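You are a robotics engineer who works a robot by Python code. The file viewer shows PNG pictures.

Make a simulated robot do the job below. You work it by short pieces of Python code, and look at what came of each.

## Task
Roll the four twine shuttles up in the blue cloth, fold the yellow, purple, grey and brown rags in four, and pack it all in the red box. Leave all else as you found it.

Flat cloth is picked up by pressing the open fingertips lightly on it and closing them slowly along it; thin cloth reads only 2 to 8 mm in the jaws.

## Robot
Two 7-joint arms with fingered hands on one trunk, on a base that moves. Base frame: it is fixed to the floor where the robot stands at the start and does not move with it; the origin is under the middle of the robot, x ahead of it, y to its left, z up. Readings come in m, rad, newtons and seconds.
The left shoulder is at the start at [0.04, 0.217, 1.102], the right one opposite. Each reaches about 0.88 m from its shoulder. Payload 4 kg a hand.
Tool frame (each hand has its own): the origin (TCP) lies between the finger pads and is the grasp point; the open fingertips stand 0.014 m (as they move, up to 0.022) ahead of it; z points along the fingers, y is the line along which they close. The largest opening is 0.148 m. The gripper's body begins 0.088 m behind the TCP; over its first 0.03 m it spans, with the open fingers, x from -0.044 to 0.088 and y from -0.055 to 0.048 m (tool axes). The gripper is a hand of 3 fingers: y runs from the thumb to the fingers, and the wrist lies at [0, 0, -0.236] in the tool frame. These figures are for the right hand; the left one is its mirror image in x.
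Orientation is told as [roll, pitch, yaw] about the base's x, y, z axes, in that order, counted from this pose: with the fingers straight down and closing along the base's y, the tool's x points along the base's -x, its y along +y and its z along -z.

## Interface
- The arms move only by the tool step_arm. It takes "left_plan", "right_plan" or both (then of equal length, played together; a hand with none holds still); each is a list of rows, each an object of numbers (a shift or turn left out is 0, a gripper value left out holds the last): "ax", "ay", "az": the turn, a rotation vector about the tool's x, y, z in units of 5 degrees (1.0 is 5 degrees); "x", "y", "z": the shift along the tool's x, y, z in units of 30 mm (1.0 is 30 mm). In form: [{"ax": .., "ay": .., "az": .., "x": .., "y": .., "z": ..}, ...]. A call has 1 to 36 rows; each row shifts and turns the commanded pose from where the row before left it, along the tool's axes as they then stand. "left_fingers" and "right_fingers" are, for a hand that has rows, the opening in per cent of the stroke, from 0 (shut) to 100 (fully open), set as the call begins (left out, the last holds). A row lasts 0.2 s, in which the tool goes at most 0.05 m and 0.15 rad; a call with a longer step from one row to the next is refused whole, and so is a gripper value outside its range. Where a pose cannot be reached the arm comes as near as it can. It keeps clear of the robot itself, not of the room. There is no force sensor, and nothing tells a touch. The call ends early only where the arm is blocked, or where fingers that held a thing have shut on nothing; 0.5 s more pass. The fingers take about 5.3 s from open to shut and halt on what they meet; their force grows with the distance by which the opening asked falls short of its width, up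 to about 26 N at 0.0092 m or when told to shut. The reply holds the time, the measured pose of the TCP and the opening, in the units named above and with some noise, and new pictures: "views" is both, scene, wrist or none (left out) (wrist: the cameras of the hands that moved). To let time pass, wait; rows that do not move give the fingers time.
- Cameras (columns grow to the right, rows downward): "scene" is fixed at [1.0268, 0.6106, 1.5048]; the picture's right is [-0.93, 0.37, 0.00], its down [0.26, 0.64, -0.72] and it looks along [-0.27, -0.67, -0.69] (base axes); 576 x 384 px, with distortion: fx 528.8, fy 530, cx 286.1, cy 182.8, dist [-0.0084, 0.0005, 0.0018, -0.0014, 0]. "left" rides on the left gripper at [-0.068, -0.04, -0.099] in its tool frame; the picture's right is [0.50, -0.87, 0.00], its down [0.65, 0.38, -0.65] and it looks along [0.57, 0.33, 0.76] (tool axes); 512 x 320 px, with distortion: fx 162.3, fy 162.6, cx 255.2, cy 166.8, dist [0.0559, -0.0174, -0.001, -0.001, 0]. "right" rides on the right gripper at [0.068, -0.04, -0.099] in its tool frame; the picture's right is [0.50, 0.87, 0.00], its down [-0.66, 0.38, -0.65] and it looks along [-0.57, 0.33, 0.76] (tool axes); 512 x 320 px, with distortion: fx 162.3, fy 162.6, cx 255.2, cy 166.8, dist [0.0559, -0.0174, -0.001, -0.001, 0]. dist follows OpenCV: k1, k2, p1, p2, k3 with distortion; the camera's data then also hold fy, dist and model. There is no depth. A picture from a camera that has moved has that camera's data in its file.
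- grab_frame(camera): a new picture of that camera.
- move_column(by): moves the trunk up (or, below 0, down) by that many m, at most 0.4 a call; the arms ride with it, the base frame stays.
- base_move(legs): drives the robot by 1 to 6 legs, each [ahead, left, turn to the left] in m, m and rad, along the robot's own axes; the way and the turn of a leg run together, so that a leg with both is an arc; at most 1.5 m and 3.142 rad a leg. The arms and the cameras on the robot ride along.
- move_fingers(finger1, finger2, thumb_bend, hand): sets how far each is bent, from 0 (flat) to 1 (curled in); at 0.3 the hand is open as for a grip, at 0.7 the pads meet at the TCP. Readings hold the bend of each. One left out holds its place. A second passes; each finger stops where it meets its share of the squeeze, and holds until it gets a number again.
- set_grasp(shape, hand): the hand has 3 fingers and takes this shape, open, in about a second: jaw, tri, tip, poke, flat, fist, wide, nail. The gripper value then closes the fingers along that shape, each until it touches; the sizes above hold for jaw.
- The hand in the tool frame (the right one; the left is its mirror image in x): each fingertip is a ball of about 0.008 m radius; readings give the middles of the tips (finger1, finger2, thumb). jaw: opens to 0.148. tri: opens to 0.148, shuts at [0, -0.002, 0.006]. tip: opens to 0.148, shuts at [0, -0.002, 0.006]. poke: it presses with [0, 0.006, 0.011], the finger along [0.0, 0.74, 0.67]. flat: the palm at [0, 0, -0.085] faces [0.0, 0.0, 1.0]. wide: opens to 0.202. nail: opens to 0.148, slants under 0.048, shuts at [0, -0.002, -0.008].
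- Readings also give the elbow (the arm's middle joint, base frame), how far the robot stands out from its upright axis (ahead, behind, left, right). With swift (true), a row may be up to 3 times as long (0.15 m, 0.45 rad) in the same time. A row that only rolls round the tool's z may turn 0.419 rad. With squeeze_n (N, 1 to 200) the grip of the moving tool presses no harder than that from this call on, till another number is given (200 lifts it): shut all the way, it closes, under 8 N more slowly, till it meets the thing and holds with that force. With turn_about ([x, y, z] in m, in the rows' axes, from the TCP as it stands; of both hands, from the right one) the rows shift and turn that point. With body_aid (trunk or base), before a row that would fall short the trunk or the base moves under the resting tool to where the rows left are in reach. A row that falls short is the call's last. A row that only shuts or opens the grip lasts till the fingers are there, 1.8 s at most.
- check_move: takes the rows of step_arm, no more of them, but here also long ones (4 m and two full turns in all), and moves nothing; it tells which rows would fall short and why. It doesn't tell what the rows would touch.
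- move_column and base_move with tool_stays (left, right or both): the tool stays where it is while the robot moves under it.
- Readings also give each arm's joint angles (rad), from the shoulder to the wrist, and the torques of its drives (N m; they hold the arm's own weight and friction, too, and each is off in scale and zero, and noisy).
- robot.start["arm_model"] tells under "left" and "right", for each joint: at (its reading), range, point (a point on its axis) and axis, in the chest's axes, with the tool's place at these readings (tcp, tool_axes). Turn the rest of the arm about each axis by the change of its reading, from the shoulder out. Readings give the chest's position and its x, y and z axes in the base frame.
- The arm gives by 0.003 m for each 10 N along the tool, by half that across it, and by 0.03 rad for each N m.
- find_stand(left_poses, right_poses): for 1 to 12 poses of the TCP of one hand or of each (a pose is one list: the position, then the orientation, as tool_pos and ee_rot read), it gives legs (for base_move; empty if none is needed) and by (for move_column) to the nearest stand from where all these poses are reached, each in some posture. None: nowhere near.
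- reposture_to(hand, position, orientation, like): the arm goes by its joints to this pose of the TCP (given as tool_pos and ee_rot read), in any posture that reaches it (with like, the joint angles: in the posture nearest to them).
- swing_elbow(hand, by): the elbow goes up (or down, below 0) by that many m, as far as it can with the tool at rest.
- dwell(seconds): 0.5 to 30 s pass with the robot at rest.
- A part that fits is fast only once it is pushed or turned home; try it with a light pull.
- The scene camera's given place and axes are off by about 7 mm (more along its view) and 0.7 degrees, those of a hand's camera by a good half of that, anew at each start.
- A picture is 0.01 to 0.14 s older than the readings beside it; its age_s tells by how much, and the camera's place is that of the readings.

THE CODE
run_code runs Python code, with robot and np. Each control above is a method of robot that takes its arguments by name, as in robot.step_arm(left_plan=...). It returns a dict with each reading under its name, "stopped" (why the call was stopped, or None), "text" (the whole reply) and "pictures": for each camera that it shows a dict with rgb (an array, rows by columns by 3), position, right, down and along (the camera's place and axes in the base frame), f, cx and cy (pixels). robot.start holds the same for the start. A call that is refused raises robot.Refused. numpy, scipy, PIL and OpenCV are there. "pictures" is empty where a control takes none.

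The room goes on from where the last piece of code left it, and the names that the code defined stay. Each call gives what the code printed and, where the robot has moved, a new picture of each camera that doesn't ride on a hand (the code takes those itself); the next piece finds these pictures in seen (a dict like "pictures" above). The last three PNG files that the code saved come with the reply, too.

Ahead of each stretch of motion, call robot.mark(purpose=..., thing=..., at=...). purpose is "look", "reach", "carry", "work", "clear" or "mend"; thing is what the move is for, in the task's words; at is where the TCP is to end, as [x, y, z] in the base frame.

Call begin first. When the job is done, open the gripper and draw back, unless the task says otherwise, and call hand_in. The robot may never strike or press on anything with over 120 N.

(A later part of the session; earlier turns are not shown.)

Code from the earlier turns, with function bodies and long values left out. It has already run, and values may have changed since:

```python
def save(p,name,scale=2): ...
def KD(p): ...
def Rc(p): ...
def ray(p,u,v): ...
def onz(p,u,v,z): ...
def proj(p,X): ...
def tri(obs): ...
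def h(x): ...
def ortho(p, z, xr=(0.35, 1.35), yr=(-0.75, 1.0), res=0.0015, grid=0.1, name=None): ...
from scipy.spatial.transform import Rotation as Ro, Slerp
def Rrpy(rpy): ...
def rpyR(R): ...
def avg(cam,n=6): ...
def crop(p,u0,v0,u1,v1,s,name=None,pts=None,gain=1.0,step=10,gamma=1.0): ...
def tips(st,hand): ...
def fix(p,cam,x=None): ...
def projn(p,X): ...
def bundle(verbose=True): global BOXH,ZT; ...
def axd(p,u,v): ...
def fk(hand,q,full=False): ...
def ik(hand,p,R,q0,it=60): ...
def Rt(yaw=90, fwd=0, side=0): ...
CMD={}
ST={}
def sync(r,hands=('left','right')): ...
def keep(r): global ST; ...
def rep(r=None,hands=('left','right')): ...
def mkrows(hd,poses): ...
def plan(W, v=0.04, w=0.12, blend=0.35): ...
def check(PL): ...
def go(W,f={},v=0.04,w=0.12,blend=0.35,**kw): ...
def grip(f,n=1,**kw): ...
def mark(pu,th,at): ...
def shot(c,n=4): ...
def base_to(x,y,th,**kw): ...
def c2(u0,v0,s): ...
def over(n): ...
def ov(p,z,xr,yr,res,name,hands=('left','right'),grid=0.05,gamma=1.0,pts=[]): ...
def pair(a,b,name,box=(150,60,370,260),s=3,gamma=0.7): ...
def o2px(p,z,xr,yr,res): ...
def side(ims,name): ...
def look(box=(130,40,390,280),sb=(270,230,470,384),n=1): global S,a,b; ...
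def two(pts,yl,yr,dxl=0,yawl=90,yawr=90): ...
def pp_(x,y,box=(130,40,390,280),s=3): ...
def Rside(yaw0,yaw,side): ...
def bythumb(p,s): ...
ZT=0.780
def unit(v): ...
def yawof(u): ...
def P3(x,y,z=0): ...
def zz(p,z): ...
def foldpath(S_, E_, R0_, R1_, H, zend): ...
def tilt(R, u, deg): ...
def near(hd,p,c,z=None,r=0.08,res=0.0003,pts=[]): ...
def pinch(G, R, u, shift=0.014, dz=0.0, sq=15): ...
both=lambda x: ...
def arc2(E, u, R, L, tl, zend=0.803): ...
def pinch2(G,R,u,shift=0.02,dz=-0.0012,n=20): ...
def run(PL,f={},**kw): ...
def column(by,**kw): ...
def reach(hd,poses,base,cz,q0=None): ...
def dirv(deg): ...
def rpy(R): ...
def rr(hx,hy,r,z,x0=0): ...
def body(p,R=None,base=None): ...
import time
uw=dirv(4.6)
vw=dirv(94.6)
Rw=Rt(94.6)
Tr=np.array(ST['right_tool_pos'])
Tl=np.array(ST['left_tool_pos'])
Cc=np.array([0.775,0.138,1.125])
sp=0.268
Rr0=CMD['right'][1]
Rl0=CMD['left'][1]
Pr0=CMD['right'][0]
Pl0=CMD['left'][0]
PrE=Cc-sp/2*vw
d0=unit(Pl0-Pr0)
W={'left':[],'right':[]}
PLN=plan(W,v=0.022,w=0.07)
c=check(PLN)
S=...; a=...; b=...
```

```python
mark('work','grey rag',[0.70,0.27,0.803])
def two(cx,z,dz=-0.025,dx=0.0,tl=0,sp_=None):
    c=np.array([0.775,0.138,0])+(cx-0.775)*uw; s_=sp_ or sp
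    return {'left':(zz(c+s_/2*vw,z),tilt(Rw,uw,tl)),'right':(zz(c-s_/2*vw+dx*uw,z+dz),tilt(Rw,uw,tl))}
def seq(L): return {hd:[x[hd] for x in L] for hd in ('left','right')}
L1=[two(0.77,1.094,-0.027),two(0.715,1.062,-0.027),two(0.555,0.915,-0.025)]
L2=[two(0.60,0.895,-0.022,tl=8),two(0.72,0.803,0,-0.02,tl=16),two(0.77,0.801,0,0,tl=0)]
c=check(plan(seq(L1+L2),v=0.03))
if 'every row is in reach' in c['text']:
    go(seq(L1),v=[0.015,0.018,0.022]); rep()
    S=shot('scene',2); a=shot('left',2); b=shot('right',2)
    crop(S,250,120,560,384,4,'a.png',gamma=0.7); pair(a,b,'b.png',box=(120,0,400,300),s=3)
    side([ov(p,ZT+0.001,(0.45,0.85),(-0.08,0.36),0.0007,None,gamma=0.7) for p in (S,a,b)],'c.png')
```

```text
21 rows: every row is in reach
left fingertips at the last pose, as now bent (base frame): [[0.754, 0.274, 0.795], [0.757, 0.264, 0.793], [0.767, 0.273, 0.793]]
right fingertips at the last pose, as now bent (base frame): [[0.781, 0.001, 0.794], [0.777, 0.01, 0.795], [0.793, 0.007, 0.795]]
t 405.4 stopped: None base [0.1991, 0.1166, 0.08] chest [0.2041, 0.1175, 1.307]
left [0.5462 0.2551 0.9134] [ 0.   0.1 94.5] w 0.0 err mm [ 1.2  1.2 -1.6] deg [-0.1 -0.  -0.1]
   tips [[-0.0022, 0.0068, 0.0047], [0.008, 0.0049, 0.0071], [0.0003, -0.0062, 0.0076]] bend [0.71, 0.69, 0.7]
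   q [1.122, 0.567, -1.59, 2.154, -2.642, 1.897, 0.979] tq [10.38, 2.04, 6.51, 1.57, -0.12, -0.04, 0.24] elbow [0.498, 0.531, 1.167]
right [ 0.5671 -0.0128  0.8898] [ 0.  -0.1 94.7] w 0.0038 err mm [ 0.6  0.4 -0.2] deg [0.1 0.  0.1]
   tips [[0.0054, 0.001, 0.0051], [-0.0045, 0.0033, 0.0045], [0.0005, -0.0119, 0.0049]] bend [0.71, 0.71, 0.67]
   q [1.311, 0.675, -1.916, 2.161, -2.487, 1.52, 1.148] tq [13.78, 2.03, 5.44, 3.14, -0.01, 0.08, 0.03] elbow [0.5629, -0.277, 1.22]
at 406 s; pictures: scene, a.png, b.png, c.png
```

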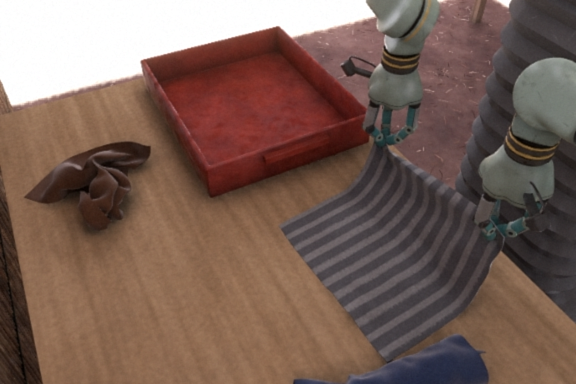

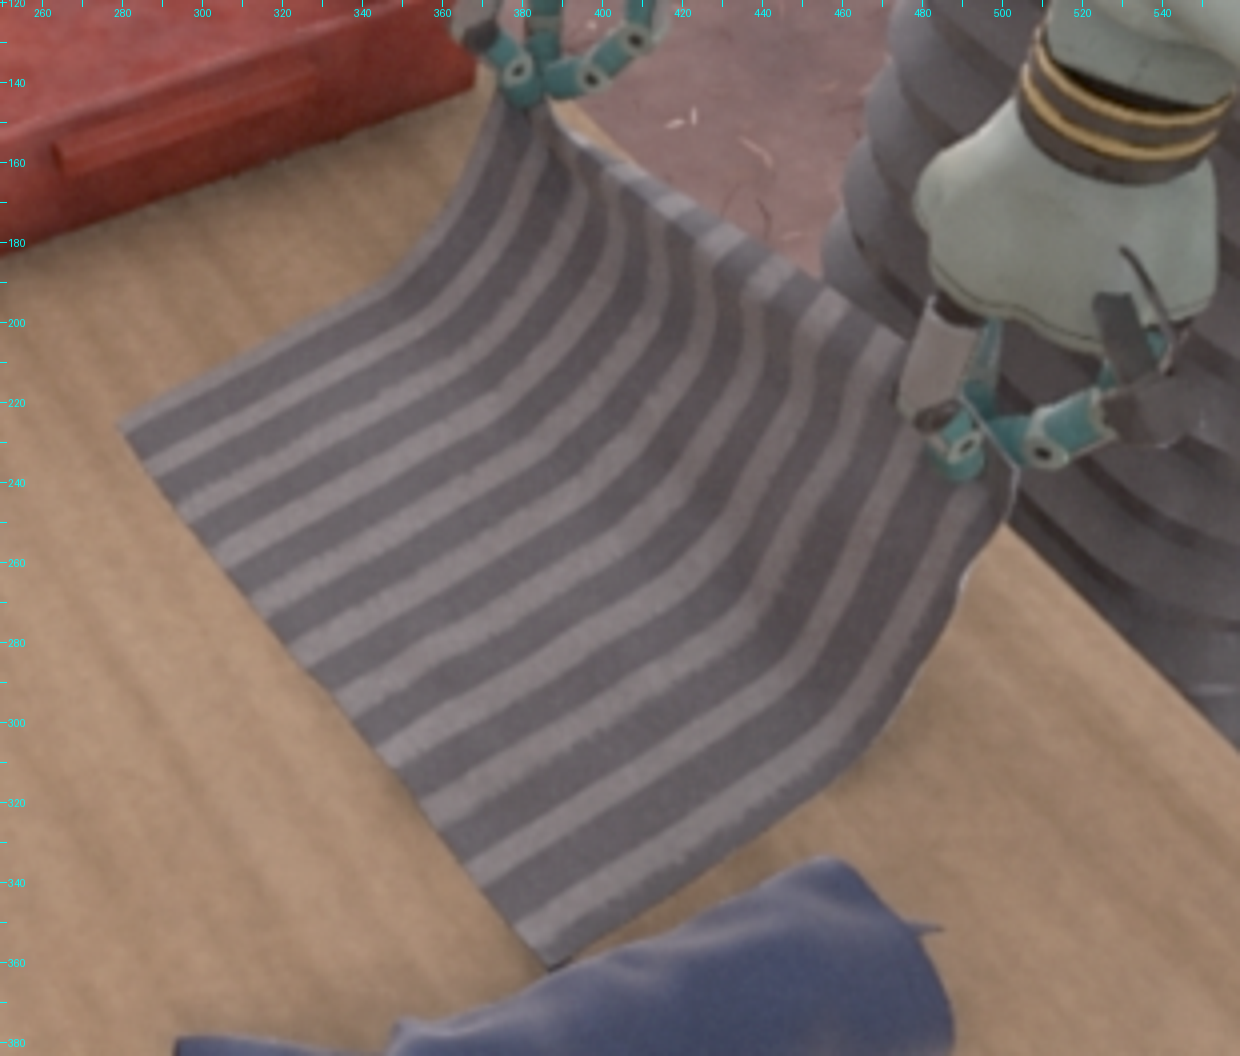

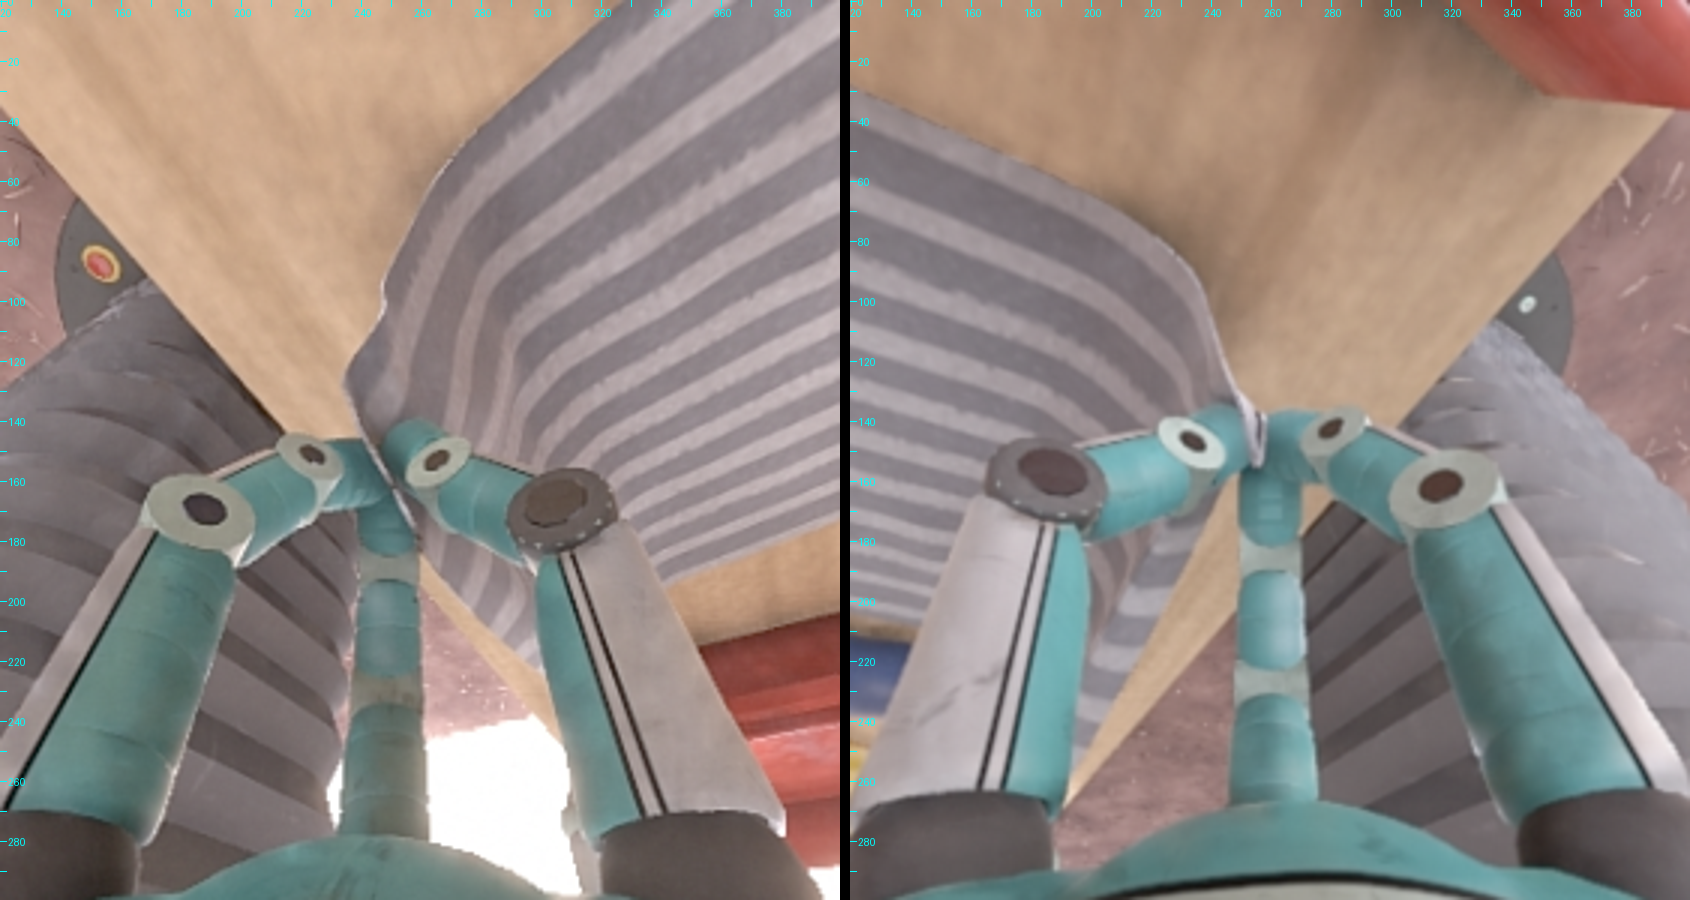

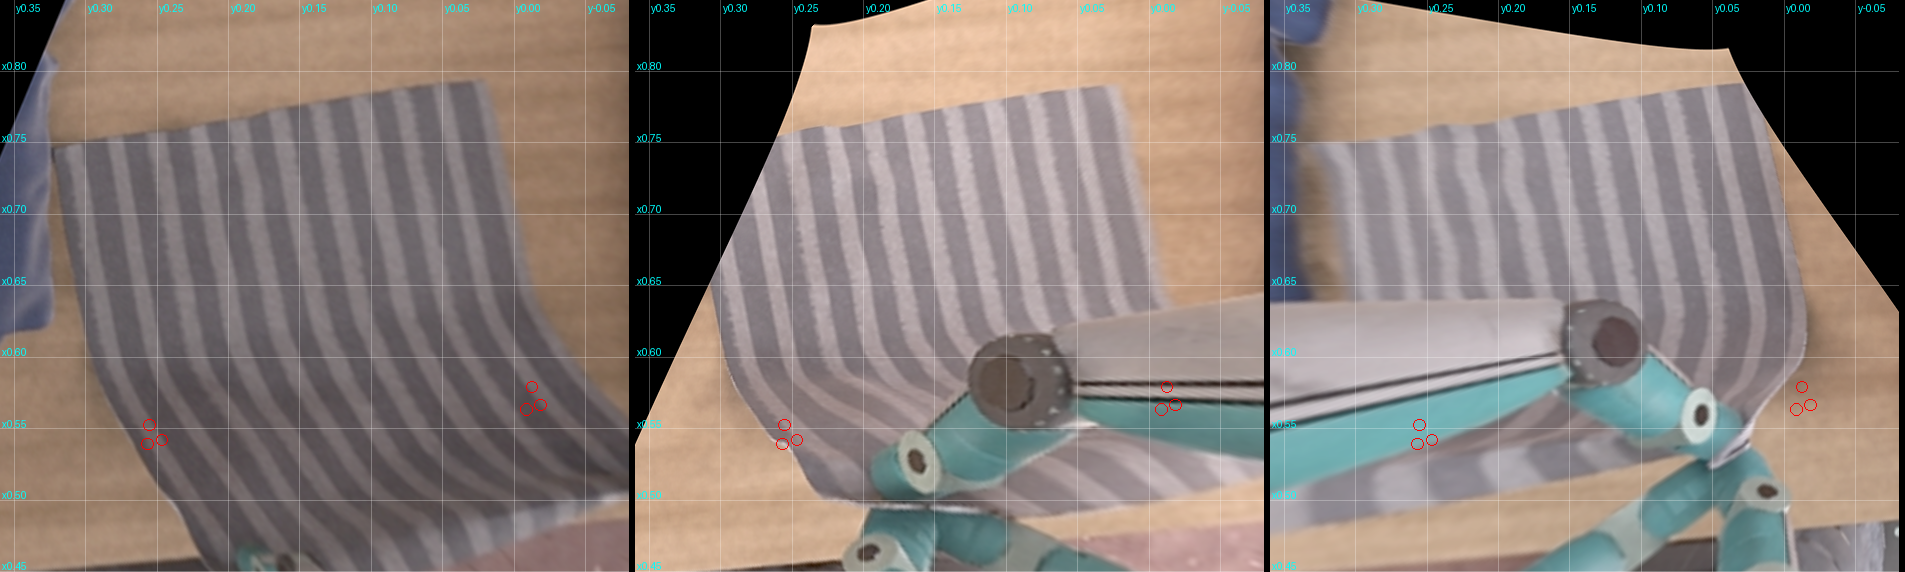

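```python
ug=dirv(9.5); vg=dirv(99.5); Rgr=Rt(99.5)
EN={'left':np.array([0.731,0.2945,0.804]),'right':np.array([0.749,0.0265,0.803])}
W={'left':[(zz(EN['left']-0.150*ug,0.916),tilt(Rt(98),ug,5)),(zz(EN['left']-0.105*ug,0.897),tilt(Rgr,ug,10)),(zz(EN['left']-0.045*ug,0.849),tilt(Rgr,ug,14)),(EN['left'],tilt(Rgr,ug,15))],
   'right':[(zz(EN['right']-0.138*ug,0.895),tilt(Rt(98),ug,5)),(zz(EN['right']-0.096*ug,0.880),tilt(Rgr,ug,10)),(zz(EN['right']-0.042*ug,0.841),tilt(Rgr,ug,14)),(EN['right'],tilt(Rgr,ug,15))]}
print([np.linalg.norm(p[0]-q[0]).round(3) for p,q in zip(W['left'],W['right'])])
PLN=plan(W,v=0.02); c=check(PLN)
if 'every row is in reach' in c['text']:
    run(PLN); rep()
    S=shot('scene',2); a=shot('left',2); b=shot('right',2)
    crop(S,250,150,520,384,4,'a.png',gamma=0.7); pair(a,b,'b.png',box=(120,60,400,300),s=3)
    side([ov(p,ZT+0.003,(0.5,0.85),(-0.08,0.36),0.0007,None,gamma=0.7) for p in (S,a,b)],'c.png')
```

```text
[np.float64(0.269), np.float64(0.268), np.float64(0.268), np.float64(0.269)]
12 rows: every row is in reach
left fingertips at the last pose, as now bent (base frame): [[0.724, 0.297, 0.8], [0.728, 0.287, 0.797], [0.737, 0.297, 0.794]]
right fingertips at the last pose, as now bent (base frame): [[0.748, 0.023, 0.797], [0.743, 0.032, 0.798], [0.759, 0.03, 0.794]]
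t 409.4 stopped: None base [0.1991, 0.1166, 0.08] chest [0.2057, 0.1181, 1.307]
left [0.7331 0.2966 0.8021] [14.9  0.1 99.7] w 0.0 err mm [ 2.1  2.1 -1.9] deg [-0.1 -0.1  0.2]
   tips [[-0.0015, 0.0067, 0.0048], [0.0093, 0.0048, 0.007], [0.0003, -0.0062, 0.0076]] bend [0.71, 0.69, 0.7]
   q [1.108, 0.154, -1.536, 0.637, -2.182, 1.672, 0.065] tq [14.38, 0.5, 4.15, 0.8, 0.0, 0.09, 0.13] elbow [0.545, 0.39, 1.145]
right [0.7508 0.0279 0.802 ] [14.9 -0.1 99.6] w 0.0038 err mm [ 1.8  1.4 -1. ] deg [ 0.1 -0.1  0.1]
   tips [[0.0054, 0.001, 0.0051], [-0.0045, 0.0033, 0.0045], [0.0005, -0.0119, 0.0049]] bend [0.71, 0.71, 0.67]
   q [1.199, 0.141, -1.869, 0.675, -1.866, 1.539, -0.002] tq [20.12, -0.28, 4.04, -0.02, 0.15, 0.16, -0.06] elbow [0.595, -0.09, 1.167]
at 409 s; pictures: scene, a.png, b.png, c.png
```

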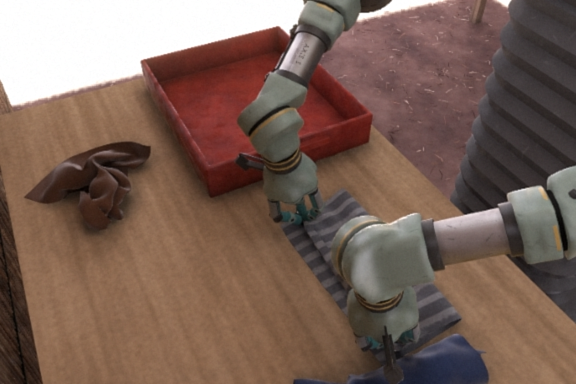

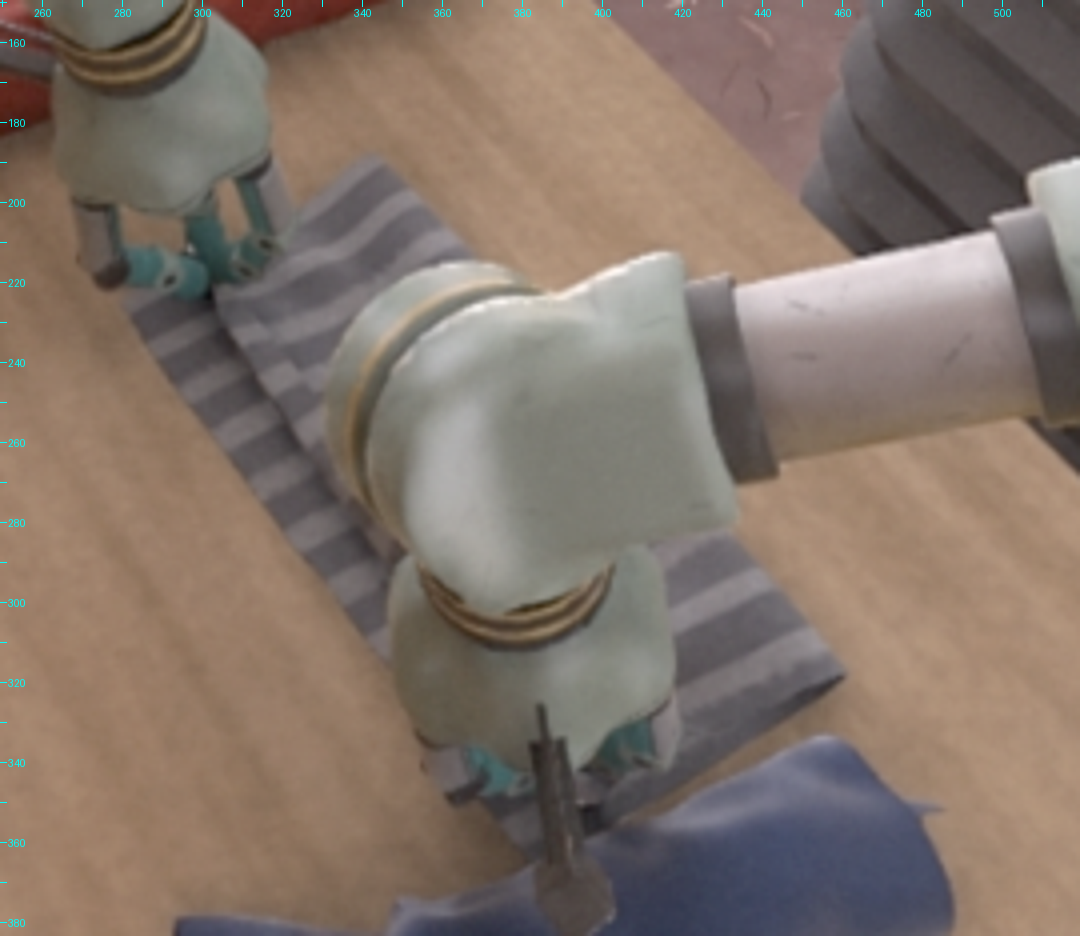

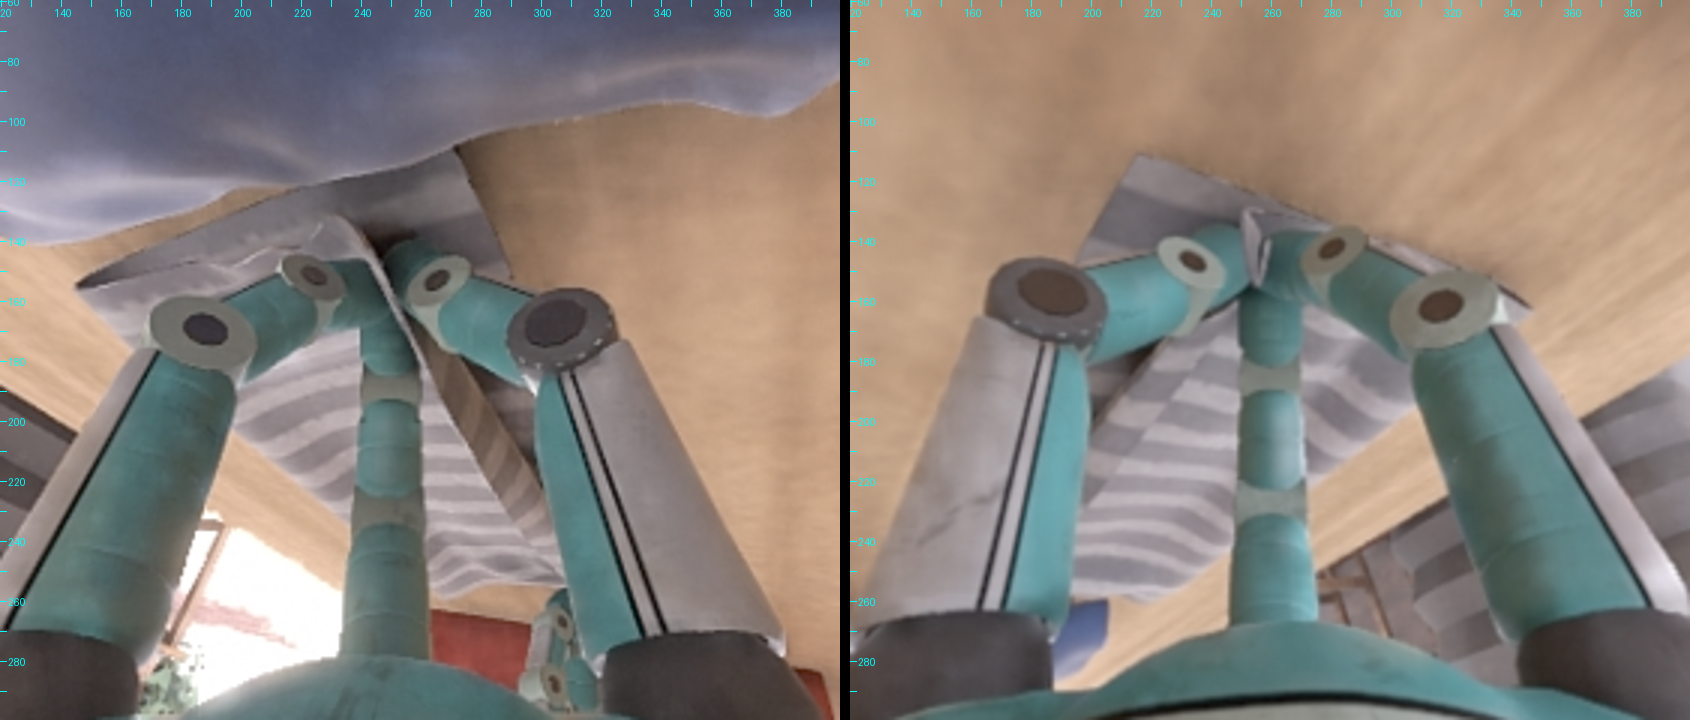

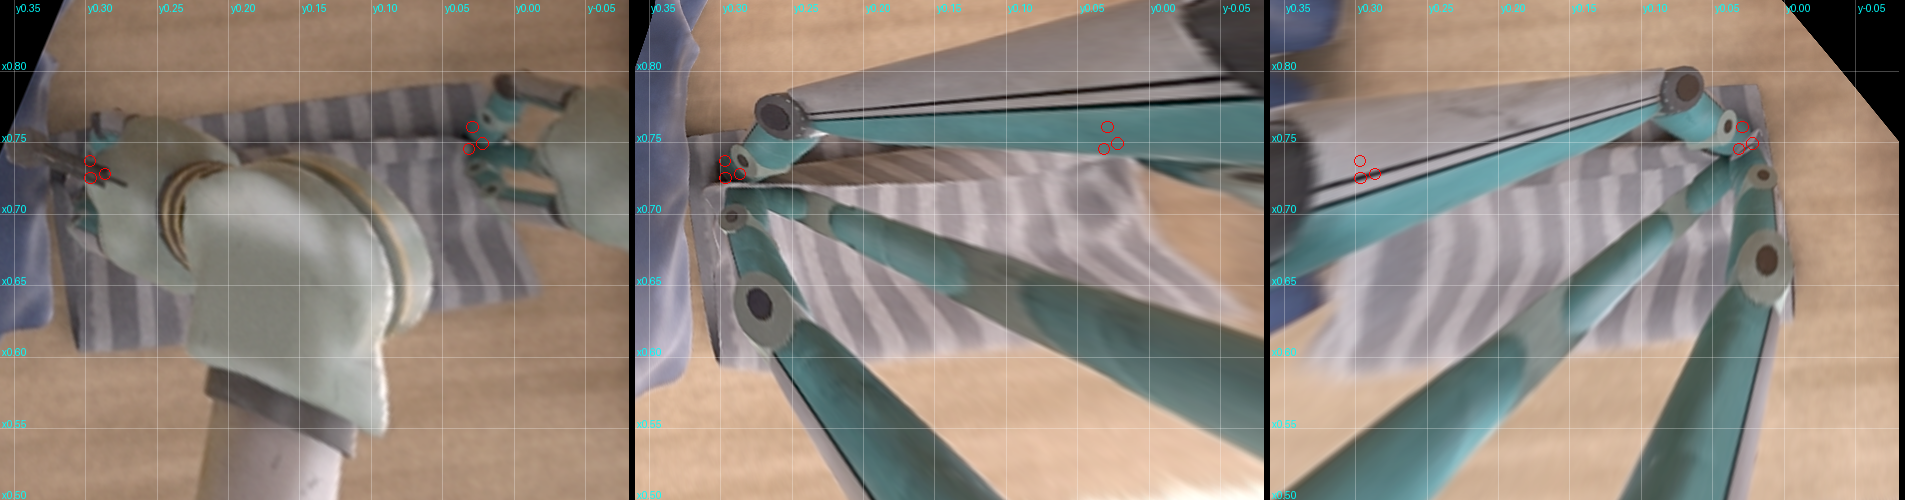

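```python
go({hd:[(zz(EN[hd]+0.002*ug,0.8025),tilt(Rgr,ug,5))] for hd in EN},{'left':15,'right':18},v=0.002,w=0.035)
S=shot('scene',2); a=shot('left',2); b=shot('right',2)
crop(S,260,170,380,290,8,'a.png',gamma=0.7); pair(a,b,'b.png',box=(160,90,360,260),s=4)
```

```text
at 412 s; pictures: scene, a.png, b.png
```

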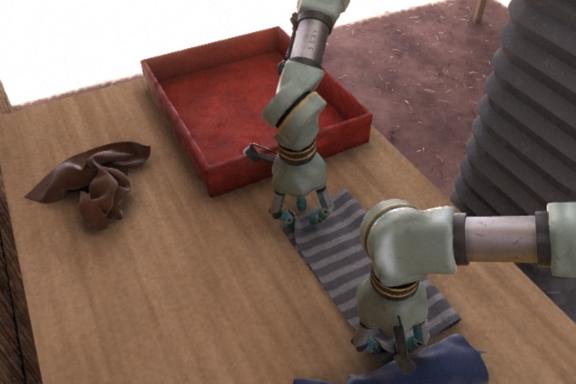

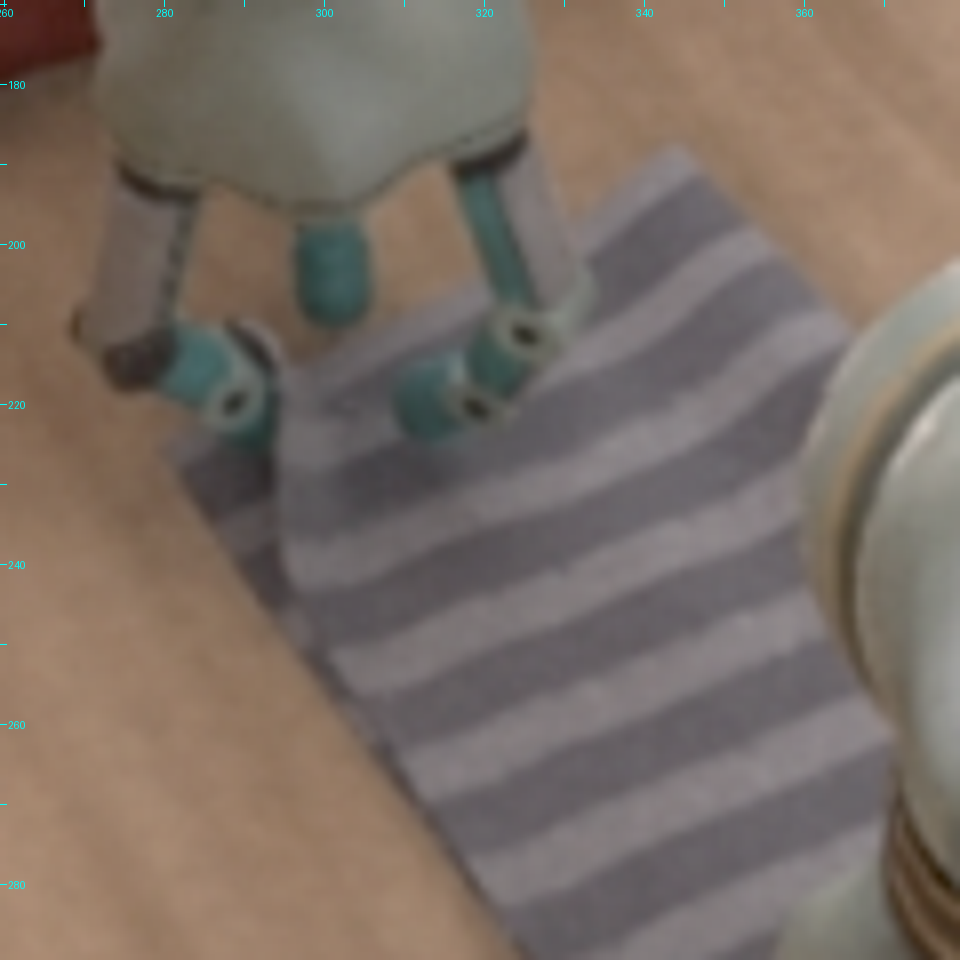

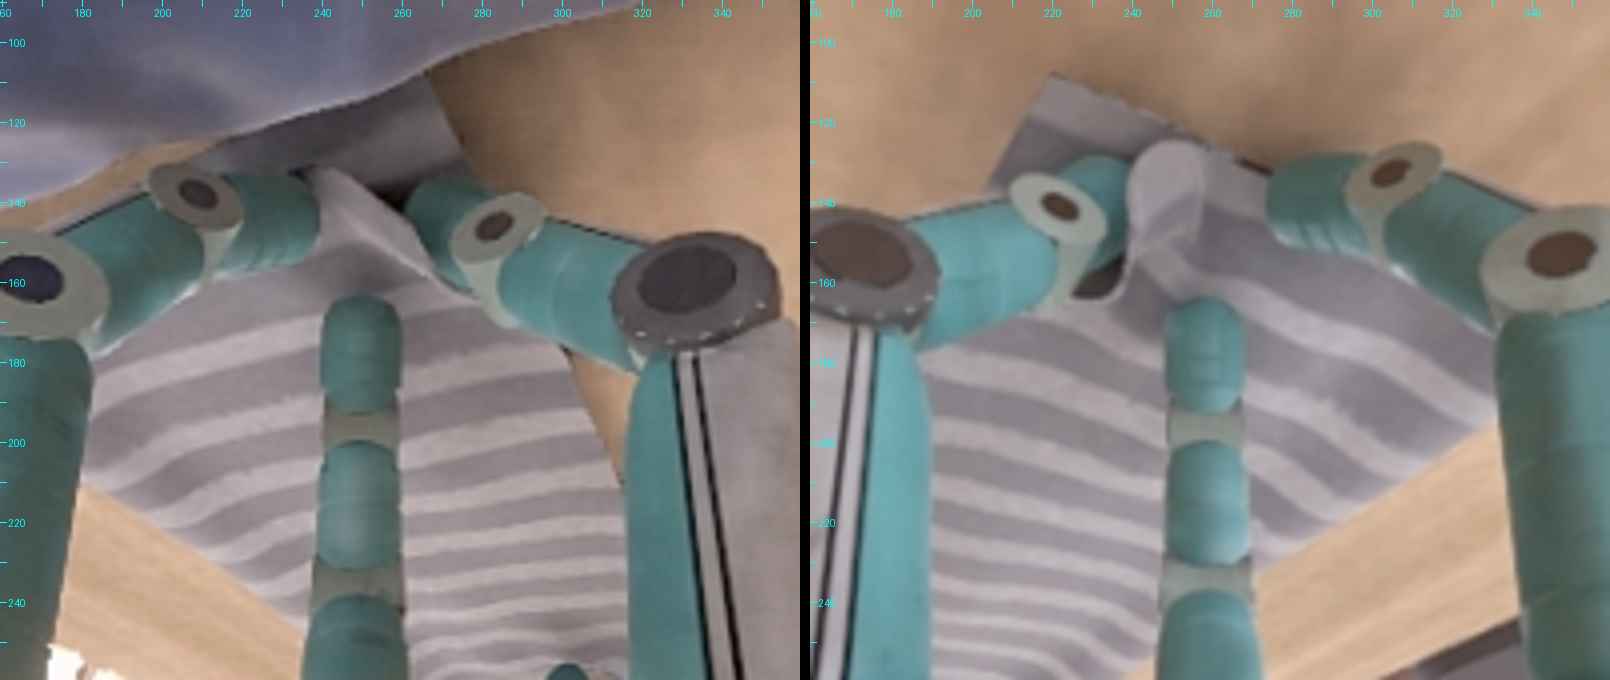

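```python
go({hd:[(zz(EN[hd]+(0.042 if hd=='left' else 0.058)*ug,0.803),Rgr)] for hd in EN},v=0.009)
mark('reach','grey rag',[0.705,0.02,0.792])
Lp=CMD['left'][0].copy(); Rp_=CMD['right'][0].copy()
W={'left':[(zz(Lp+[0.003,0,0],0.85),Rgr),(np.array([0.70,0.36,0.93]),Rt(97)),(np.array([0.60,0.44,0.96]),Rt(94))],
   'right':[(zz(Rp_+[0.003,0,0],0.84),Rgr),(np.array([0.76,0.06,0.89]),Rt(135)),(np.array([0.715,0.05,0.885]),Rt(180))]}
PLN=plan(W,v=[0.018,0.035,0.035],w=0.14); c=check(PLN)
run(PLN,{'left':36,'right':36}); rep()
S=shot('scene',3); a=shot('left',3); b=shot('right',3)
crop(S,250,150,520,384,4,'a.png',gamma=0.7)
side([ov(p,ZT+0.003,(0.55,0.85),(-0.08,0.36),0.0007,None,gamma=0.7) for p in (S,a,b)],'c.png')
```

```text
13 rows: every row is in reach
left fingertips at the last pose, as now bent (base frame): [[0.59, 0.457, 0.952], [0.592, 0.425, 0.952], [0.62, 0.443, 0.952]]
right fingertips at the last pose, as now bent (base frame): [[0.734, 0.041, 0.878], [0.696, 0.04, 0.878], [0.715, 0.072, 0.878]]
t 418.1 stopped: None base [0.1991, 0.1166, 0.08] chest [0.2046, 0.1193, 1.3077]
left [0.6002 0.4429 0.958 ] [-0.1  0.  94.2] w 0.0528 err mm [ 0.2  2.9 -2. ] deg [ 0.  -0.1  0.2]
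   tips [[-0.0295, 0.0171, 0.007], [0.0306, 0.0174, 0.0066], [-0.0001, -0.0347, 0.006]] bend [0.55, 0.55, 0.56]
   q [1.251, 1.0, -1.524, 2.004, -2.36, 1.731, 0.476] tq [10.49, 2.65, 7.2, 0.23, -0.07, 0.0, 0.16] elbow [0.408, 0.644, 1.24]
right [0.7141 0.0526 0.885 ] [   0.1    0.1 -179.8] w 0.0522 err mm [-0.9  2.6  0. ] deg [-0.1 -0.1  0.2]
   tips [[0.0305, 0.0171, 0.0055], [-0.0295, 0.0173, 0.0057], [0.0009, -0.034, 0.0059]] bend [0.56, 0.56, 0.56]
   q [1.463, 0.372, -2.023, 1.525, -2.019, 1.267, -0.641] tq [19.15, 0.02, 6.63, 0.8, 0.1, -0.02, -0.08] elbow [0.611, -0.173, 1.258]
at 418 s; pictures: scene, a.png, c.png
```

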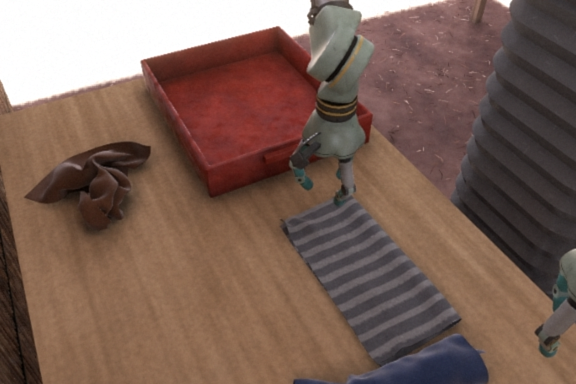

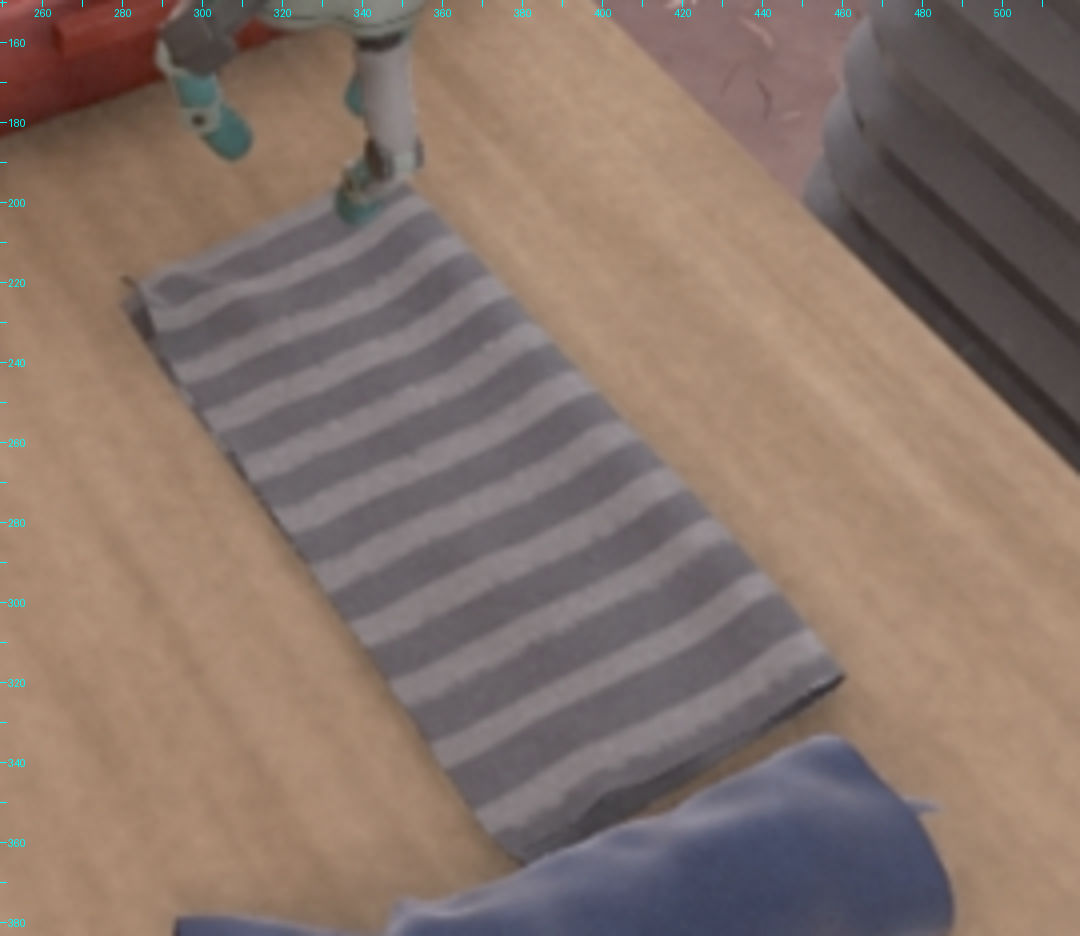

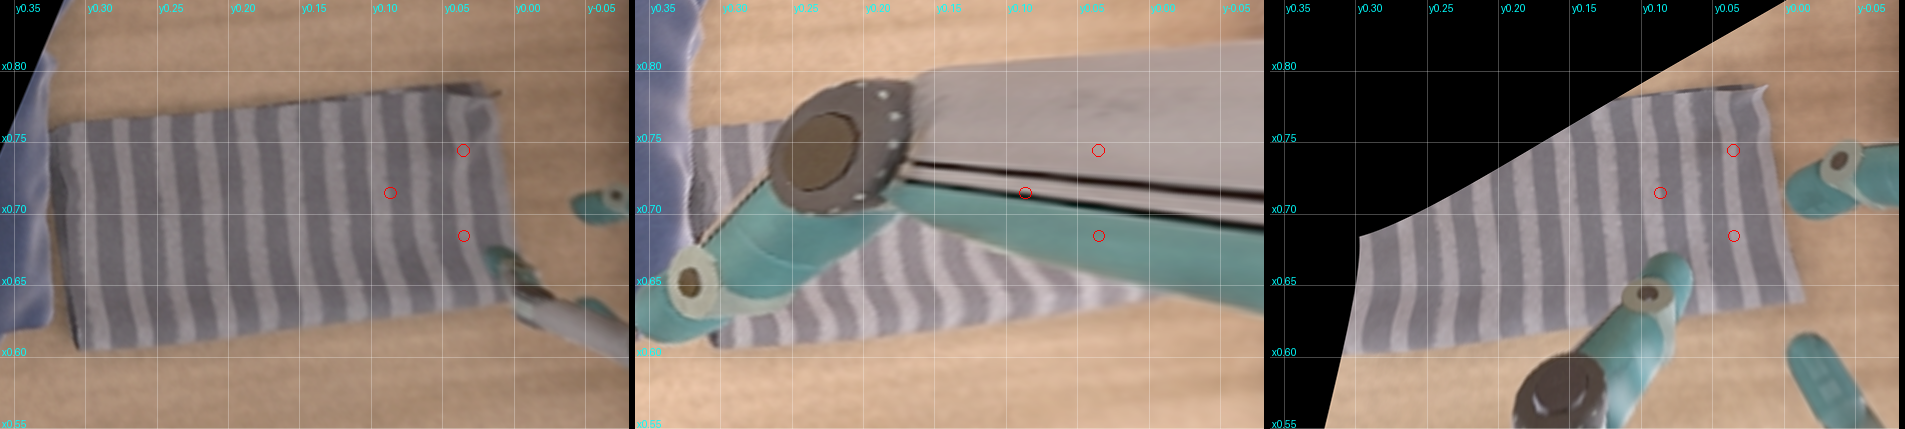

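```python
u5=dirv(98); R5=Rt(yawof(u5)); R5p=tilt(R5,u5,1.5); g5=np.array([0.7075,0.012,0])
go({'right':[(zz(g5,0.83),R5p),(zz(g5,0.802),R5p),(zz(g5,0.7925),R5p)]},{'right':38},v=[0.025,0.012,0.004]); rep(hands=['right'])
b=shot('right',3); S=shot('scene',3)
side([near('right',b,g5),crop(b,150,60,370,240,3,gamma=0.8)],'a.png'); crop(S,260,160,380,260,8,'b.png',gamma=0.7)
```

```text
t 420.3 stopped: None base [0.1991, 0.1166, 0.08] chest [0.2034, 0.1192, 1.3078]
right [0.7073 0.0152 0.7959] [   0.9   -0.1 -171.7] w 0.0553 err mm [-0.2  3.2  3.4] deg [0.6 0.2 0.3]
   tips [[0.0311, 0.0183, 0.0064], [-0.0308, 0.0172, 0.0061], [0.0004, -0.0349, 0.0057]] bend [0.55, 0.55, 0.55]
   q [1.302, 0.38, -2.075, 1.382, -2.058, 1.117, -0.805] tq [16.21, 0.78, 3.96, 0.14, -0.24, 0.08, 0.03] elbow [0.597, -0.179, 1.202]
at 420 s; pictures: scene, a.png, b.png
```

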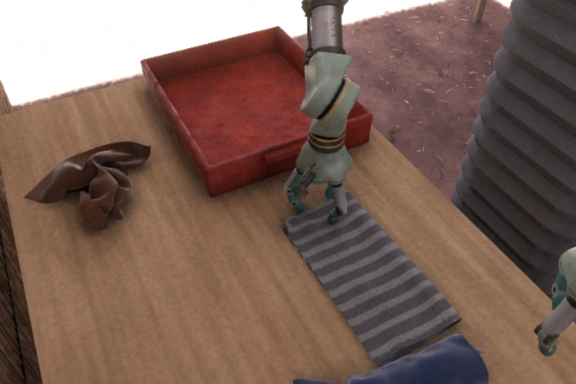

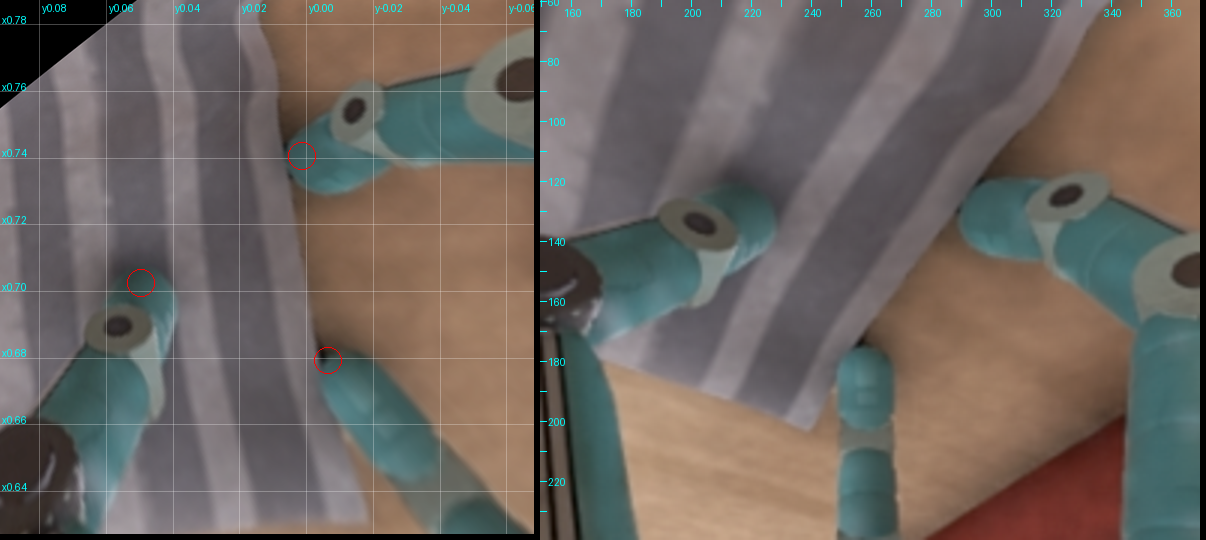

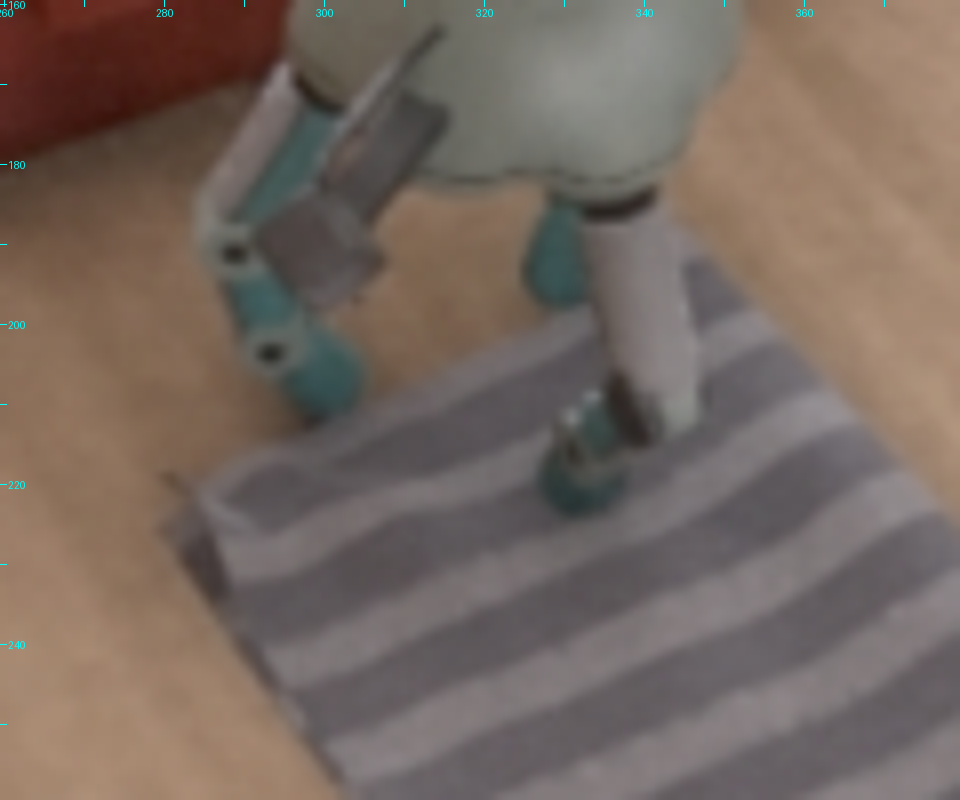

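```python
run(plan({'right':[(zz(g5+0.006*u5,0.7925),R5p)]},v=0.006/15),{'right':0},squeeze_n=6); rep(hands=['right'])
b=shot('right',3); S=shot('scene',3)
side([near('right',b,g5),crop(b,170,70,350,220,4,gamma=0.8)],'a.png'); crop(S,260,160,380,260,8,'b.png',gamma=0.7)
```

```text
t 426.0 stopped: None base [0.1991, 0.1166, 0.078] chest [0.2037, 0.1189, 1.3077]
right [0.7077 0.0196 0.7955] [   1.6   -0.1 -171.8] w 0.0109 err mm [1.  1.7 3. ] deg [-0.1  0.1  0.2]
   tips [[0.006, 0.0013, 0.0055], [-0.0092, 0.004, 0.0058], [-0.0002, -0.0163, 0.0035]] bend [0.71, 0.69, 0.64]
   q [1.302, 0.363, -2.079, 1.374, -2.063, 1.127, -0.794] tq [14.57, -0.43, 4.94, 1.62, 0.29, -0.41, 0.0] elbow [0.599, -0.172, 1.201]
at 426 s; pictures: scene, a.png, b.png
```

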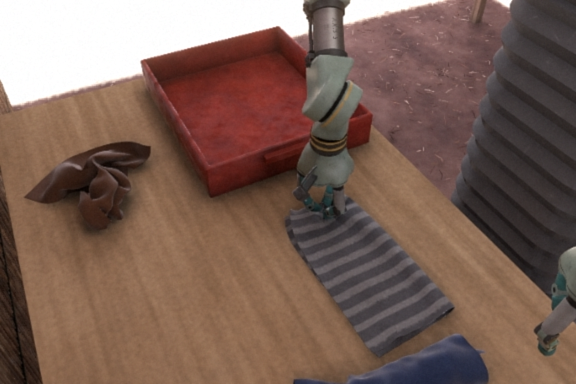

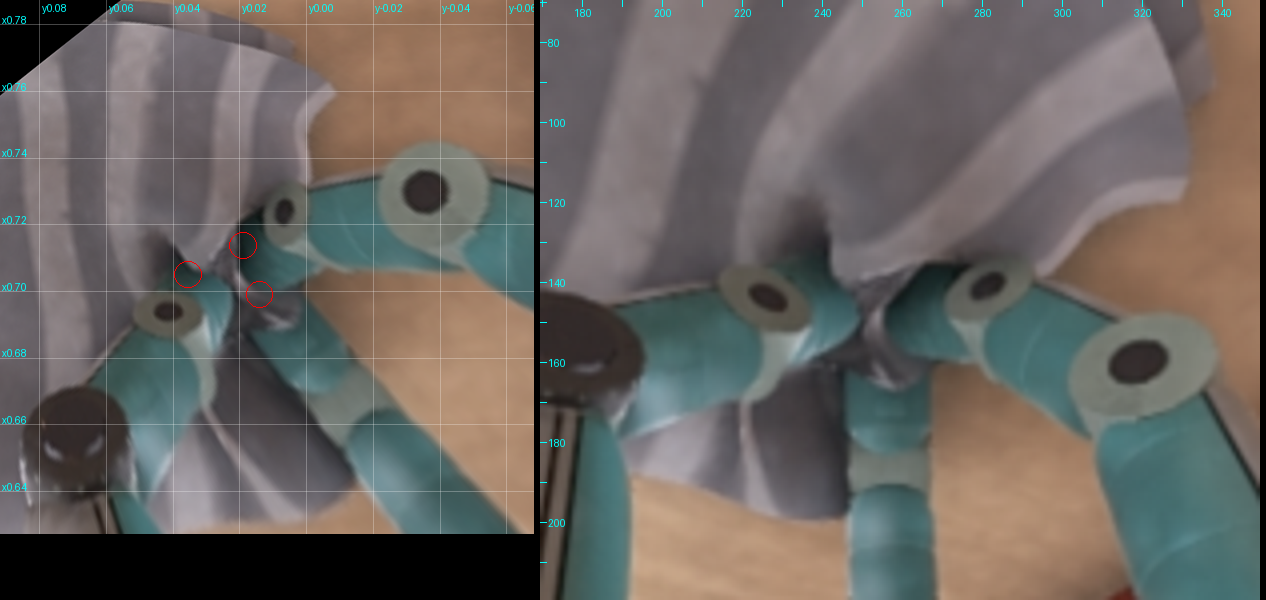

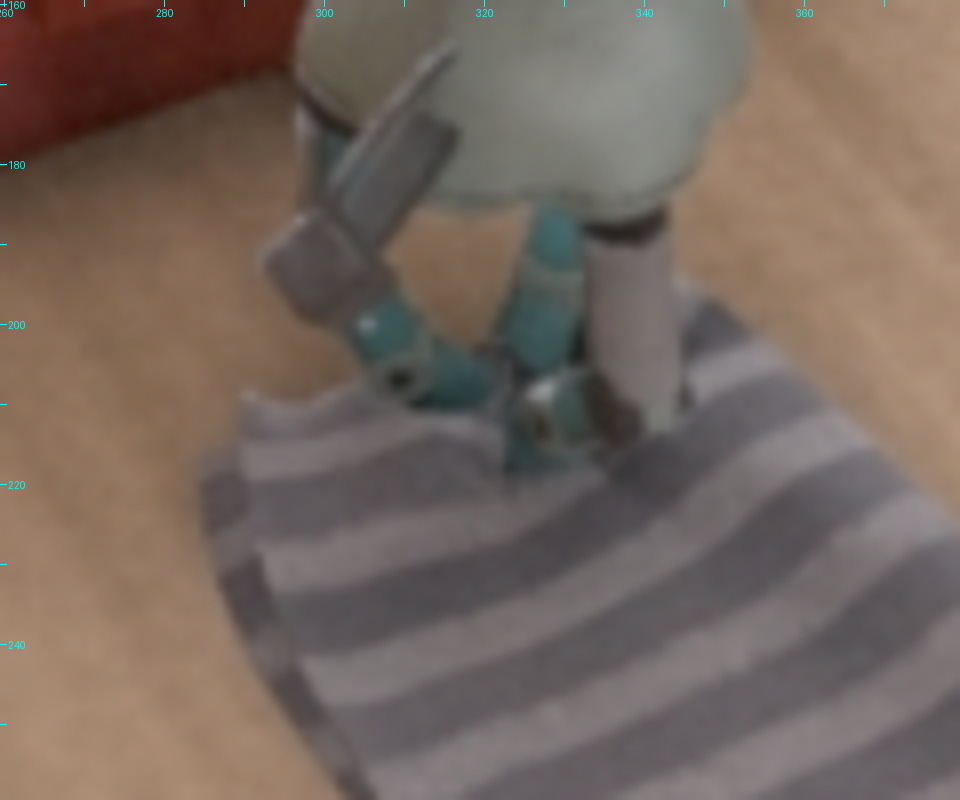

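```python
grip({'right':0},squeeze_n=15)
mark('work','grey rag',[0.685,0.20,0.806])
p0=CMD['right'][0].copy()
go({'right':[(zz(p0,0.806),R5p),(zz(p0+0.003*u5,0.845),tilt(R5,u5,3))]},v=[0.007,0.016])
S=shot('scene',2); b=shot('right',2)
side([crop(S,260,140,480,370,4,gamma=0.7),crop(b,150,30,370,260,4,gamma=0.8)],'a.png'); rep(hands=['right'])
```

```text
t 429.2 stopped: None base [0.1991, 0.1166, 0.08] chest [0.2048, 0.1191, 1.3077]
right [0.7066 0.0225 0.8441] [   3.1   -0.2 -171.8] w 0.0095 err mm [ 0.4  1.6 -0.9] deg [-0.1  0.2  0.2]
   tips [[0.0058, 0.0, 0.0046], [-0.0081, 0.0027, 0.006], [-0.0009, -0.0156, 0.004]] bend [0.71, 0.7, 0.65]
   q [1.41, 0.38, -2.089, 1.501, -2.065, 1.218, -0.754] tq [18.43, 0.23, 6.52, 0.91, 0.16, -0.01, -0.01] elbow [0.607, -0.178, 1.238]
at 429 s; pictures: scene, a.png
```

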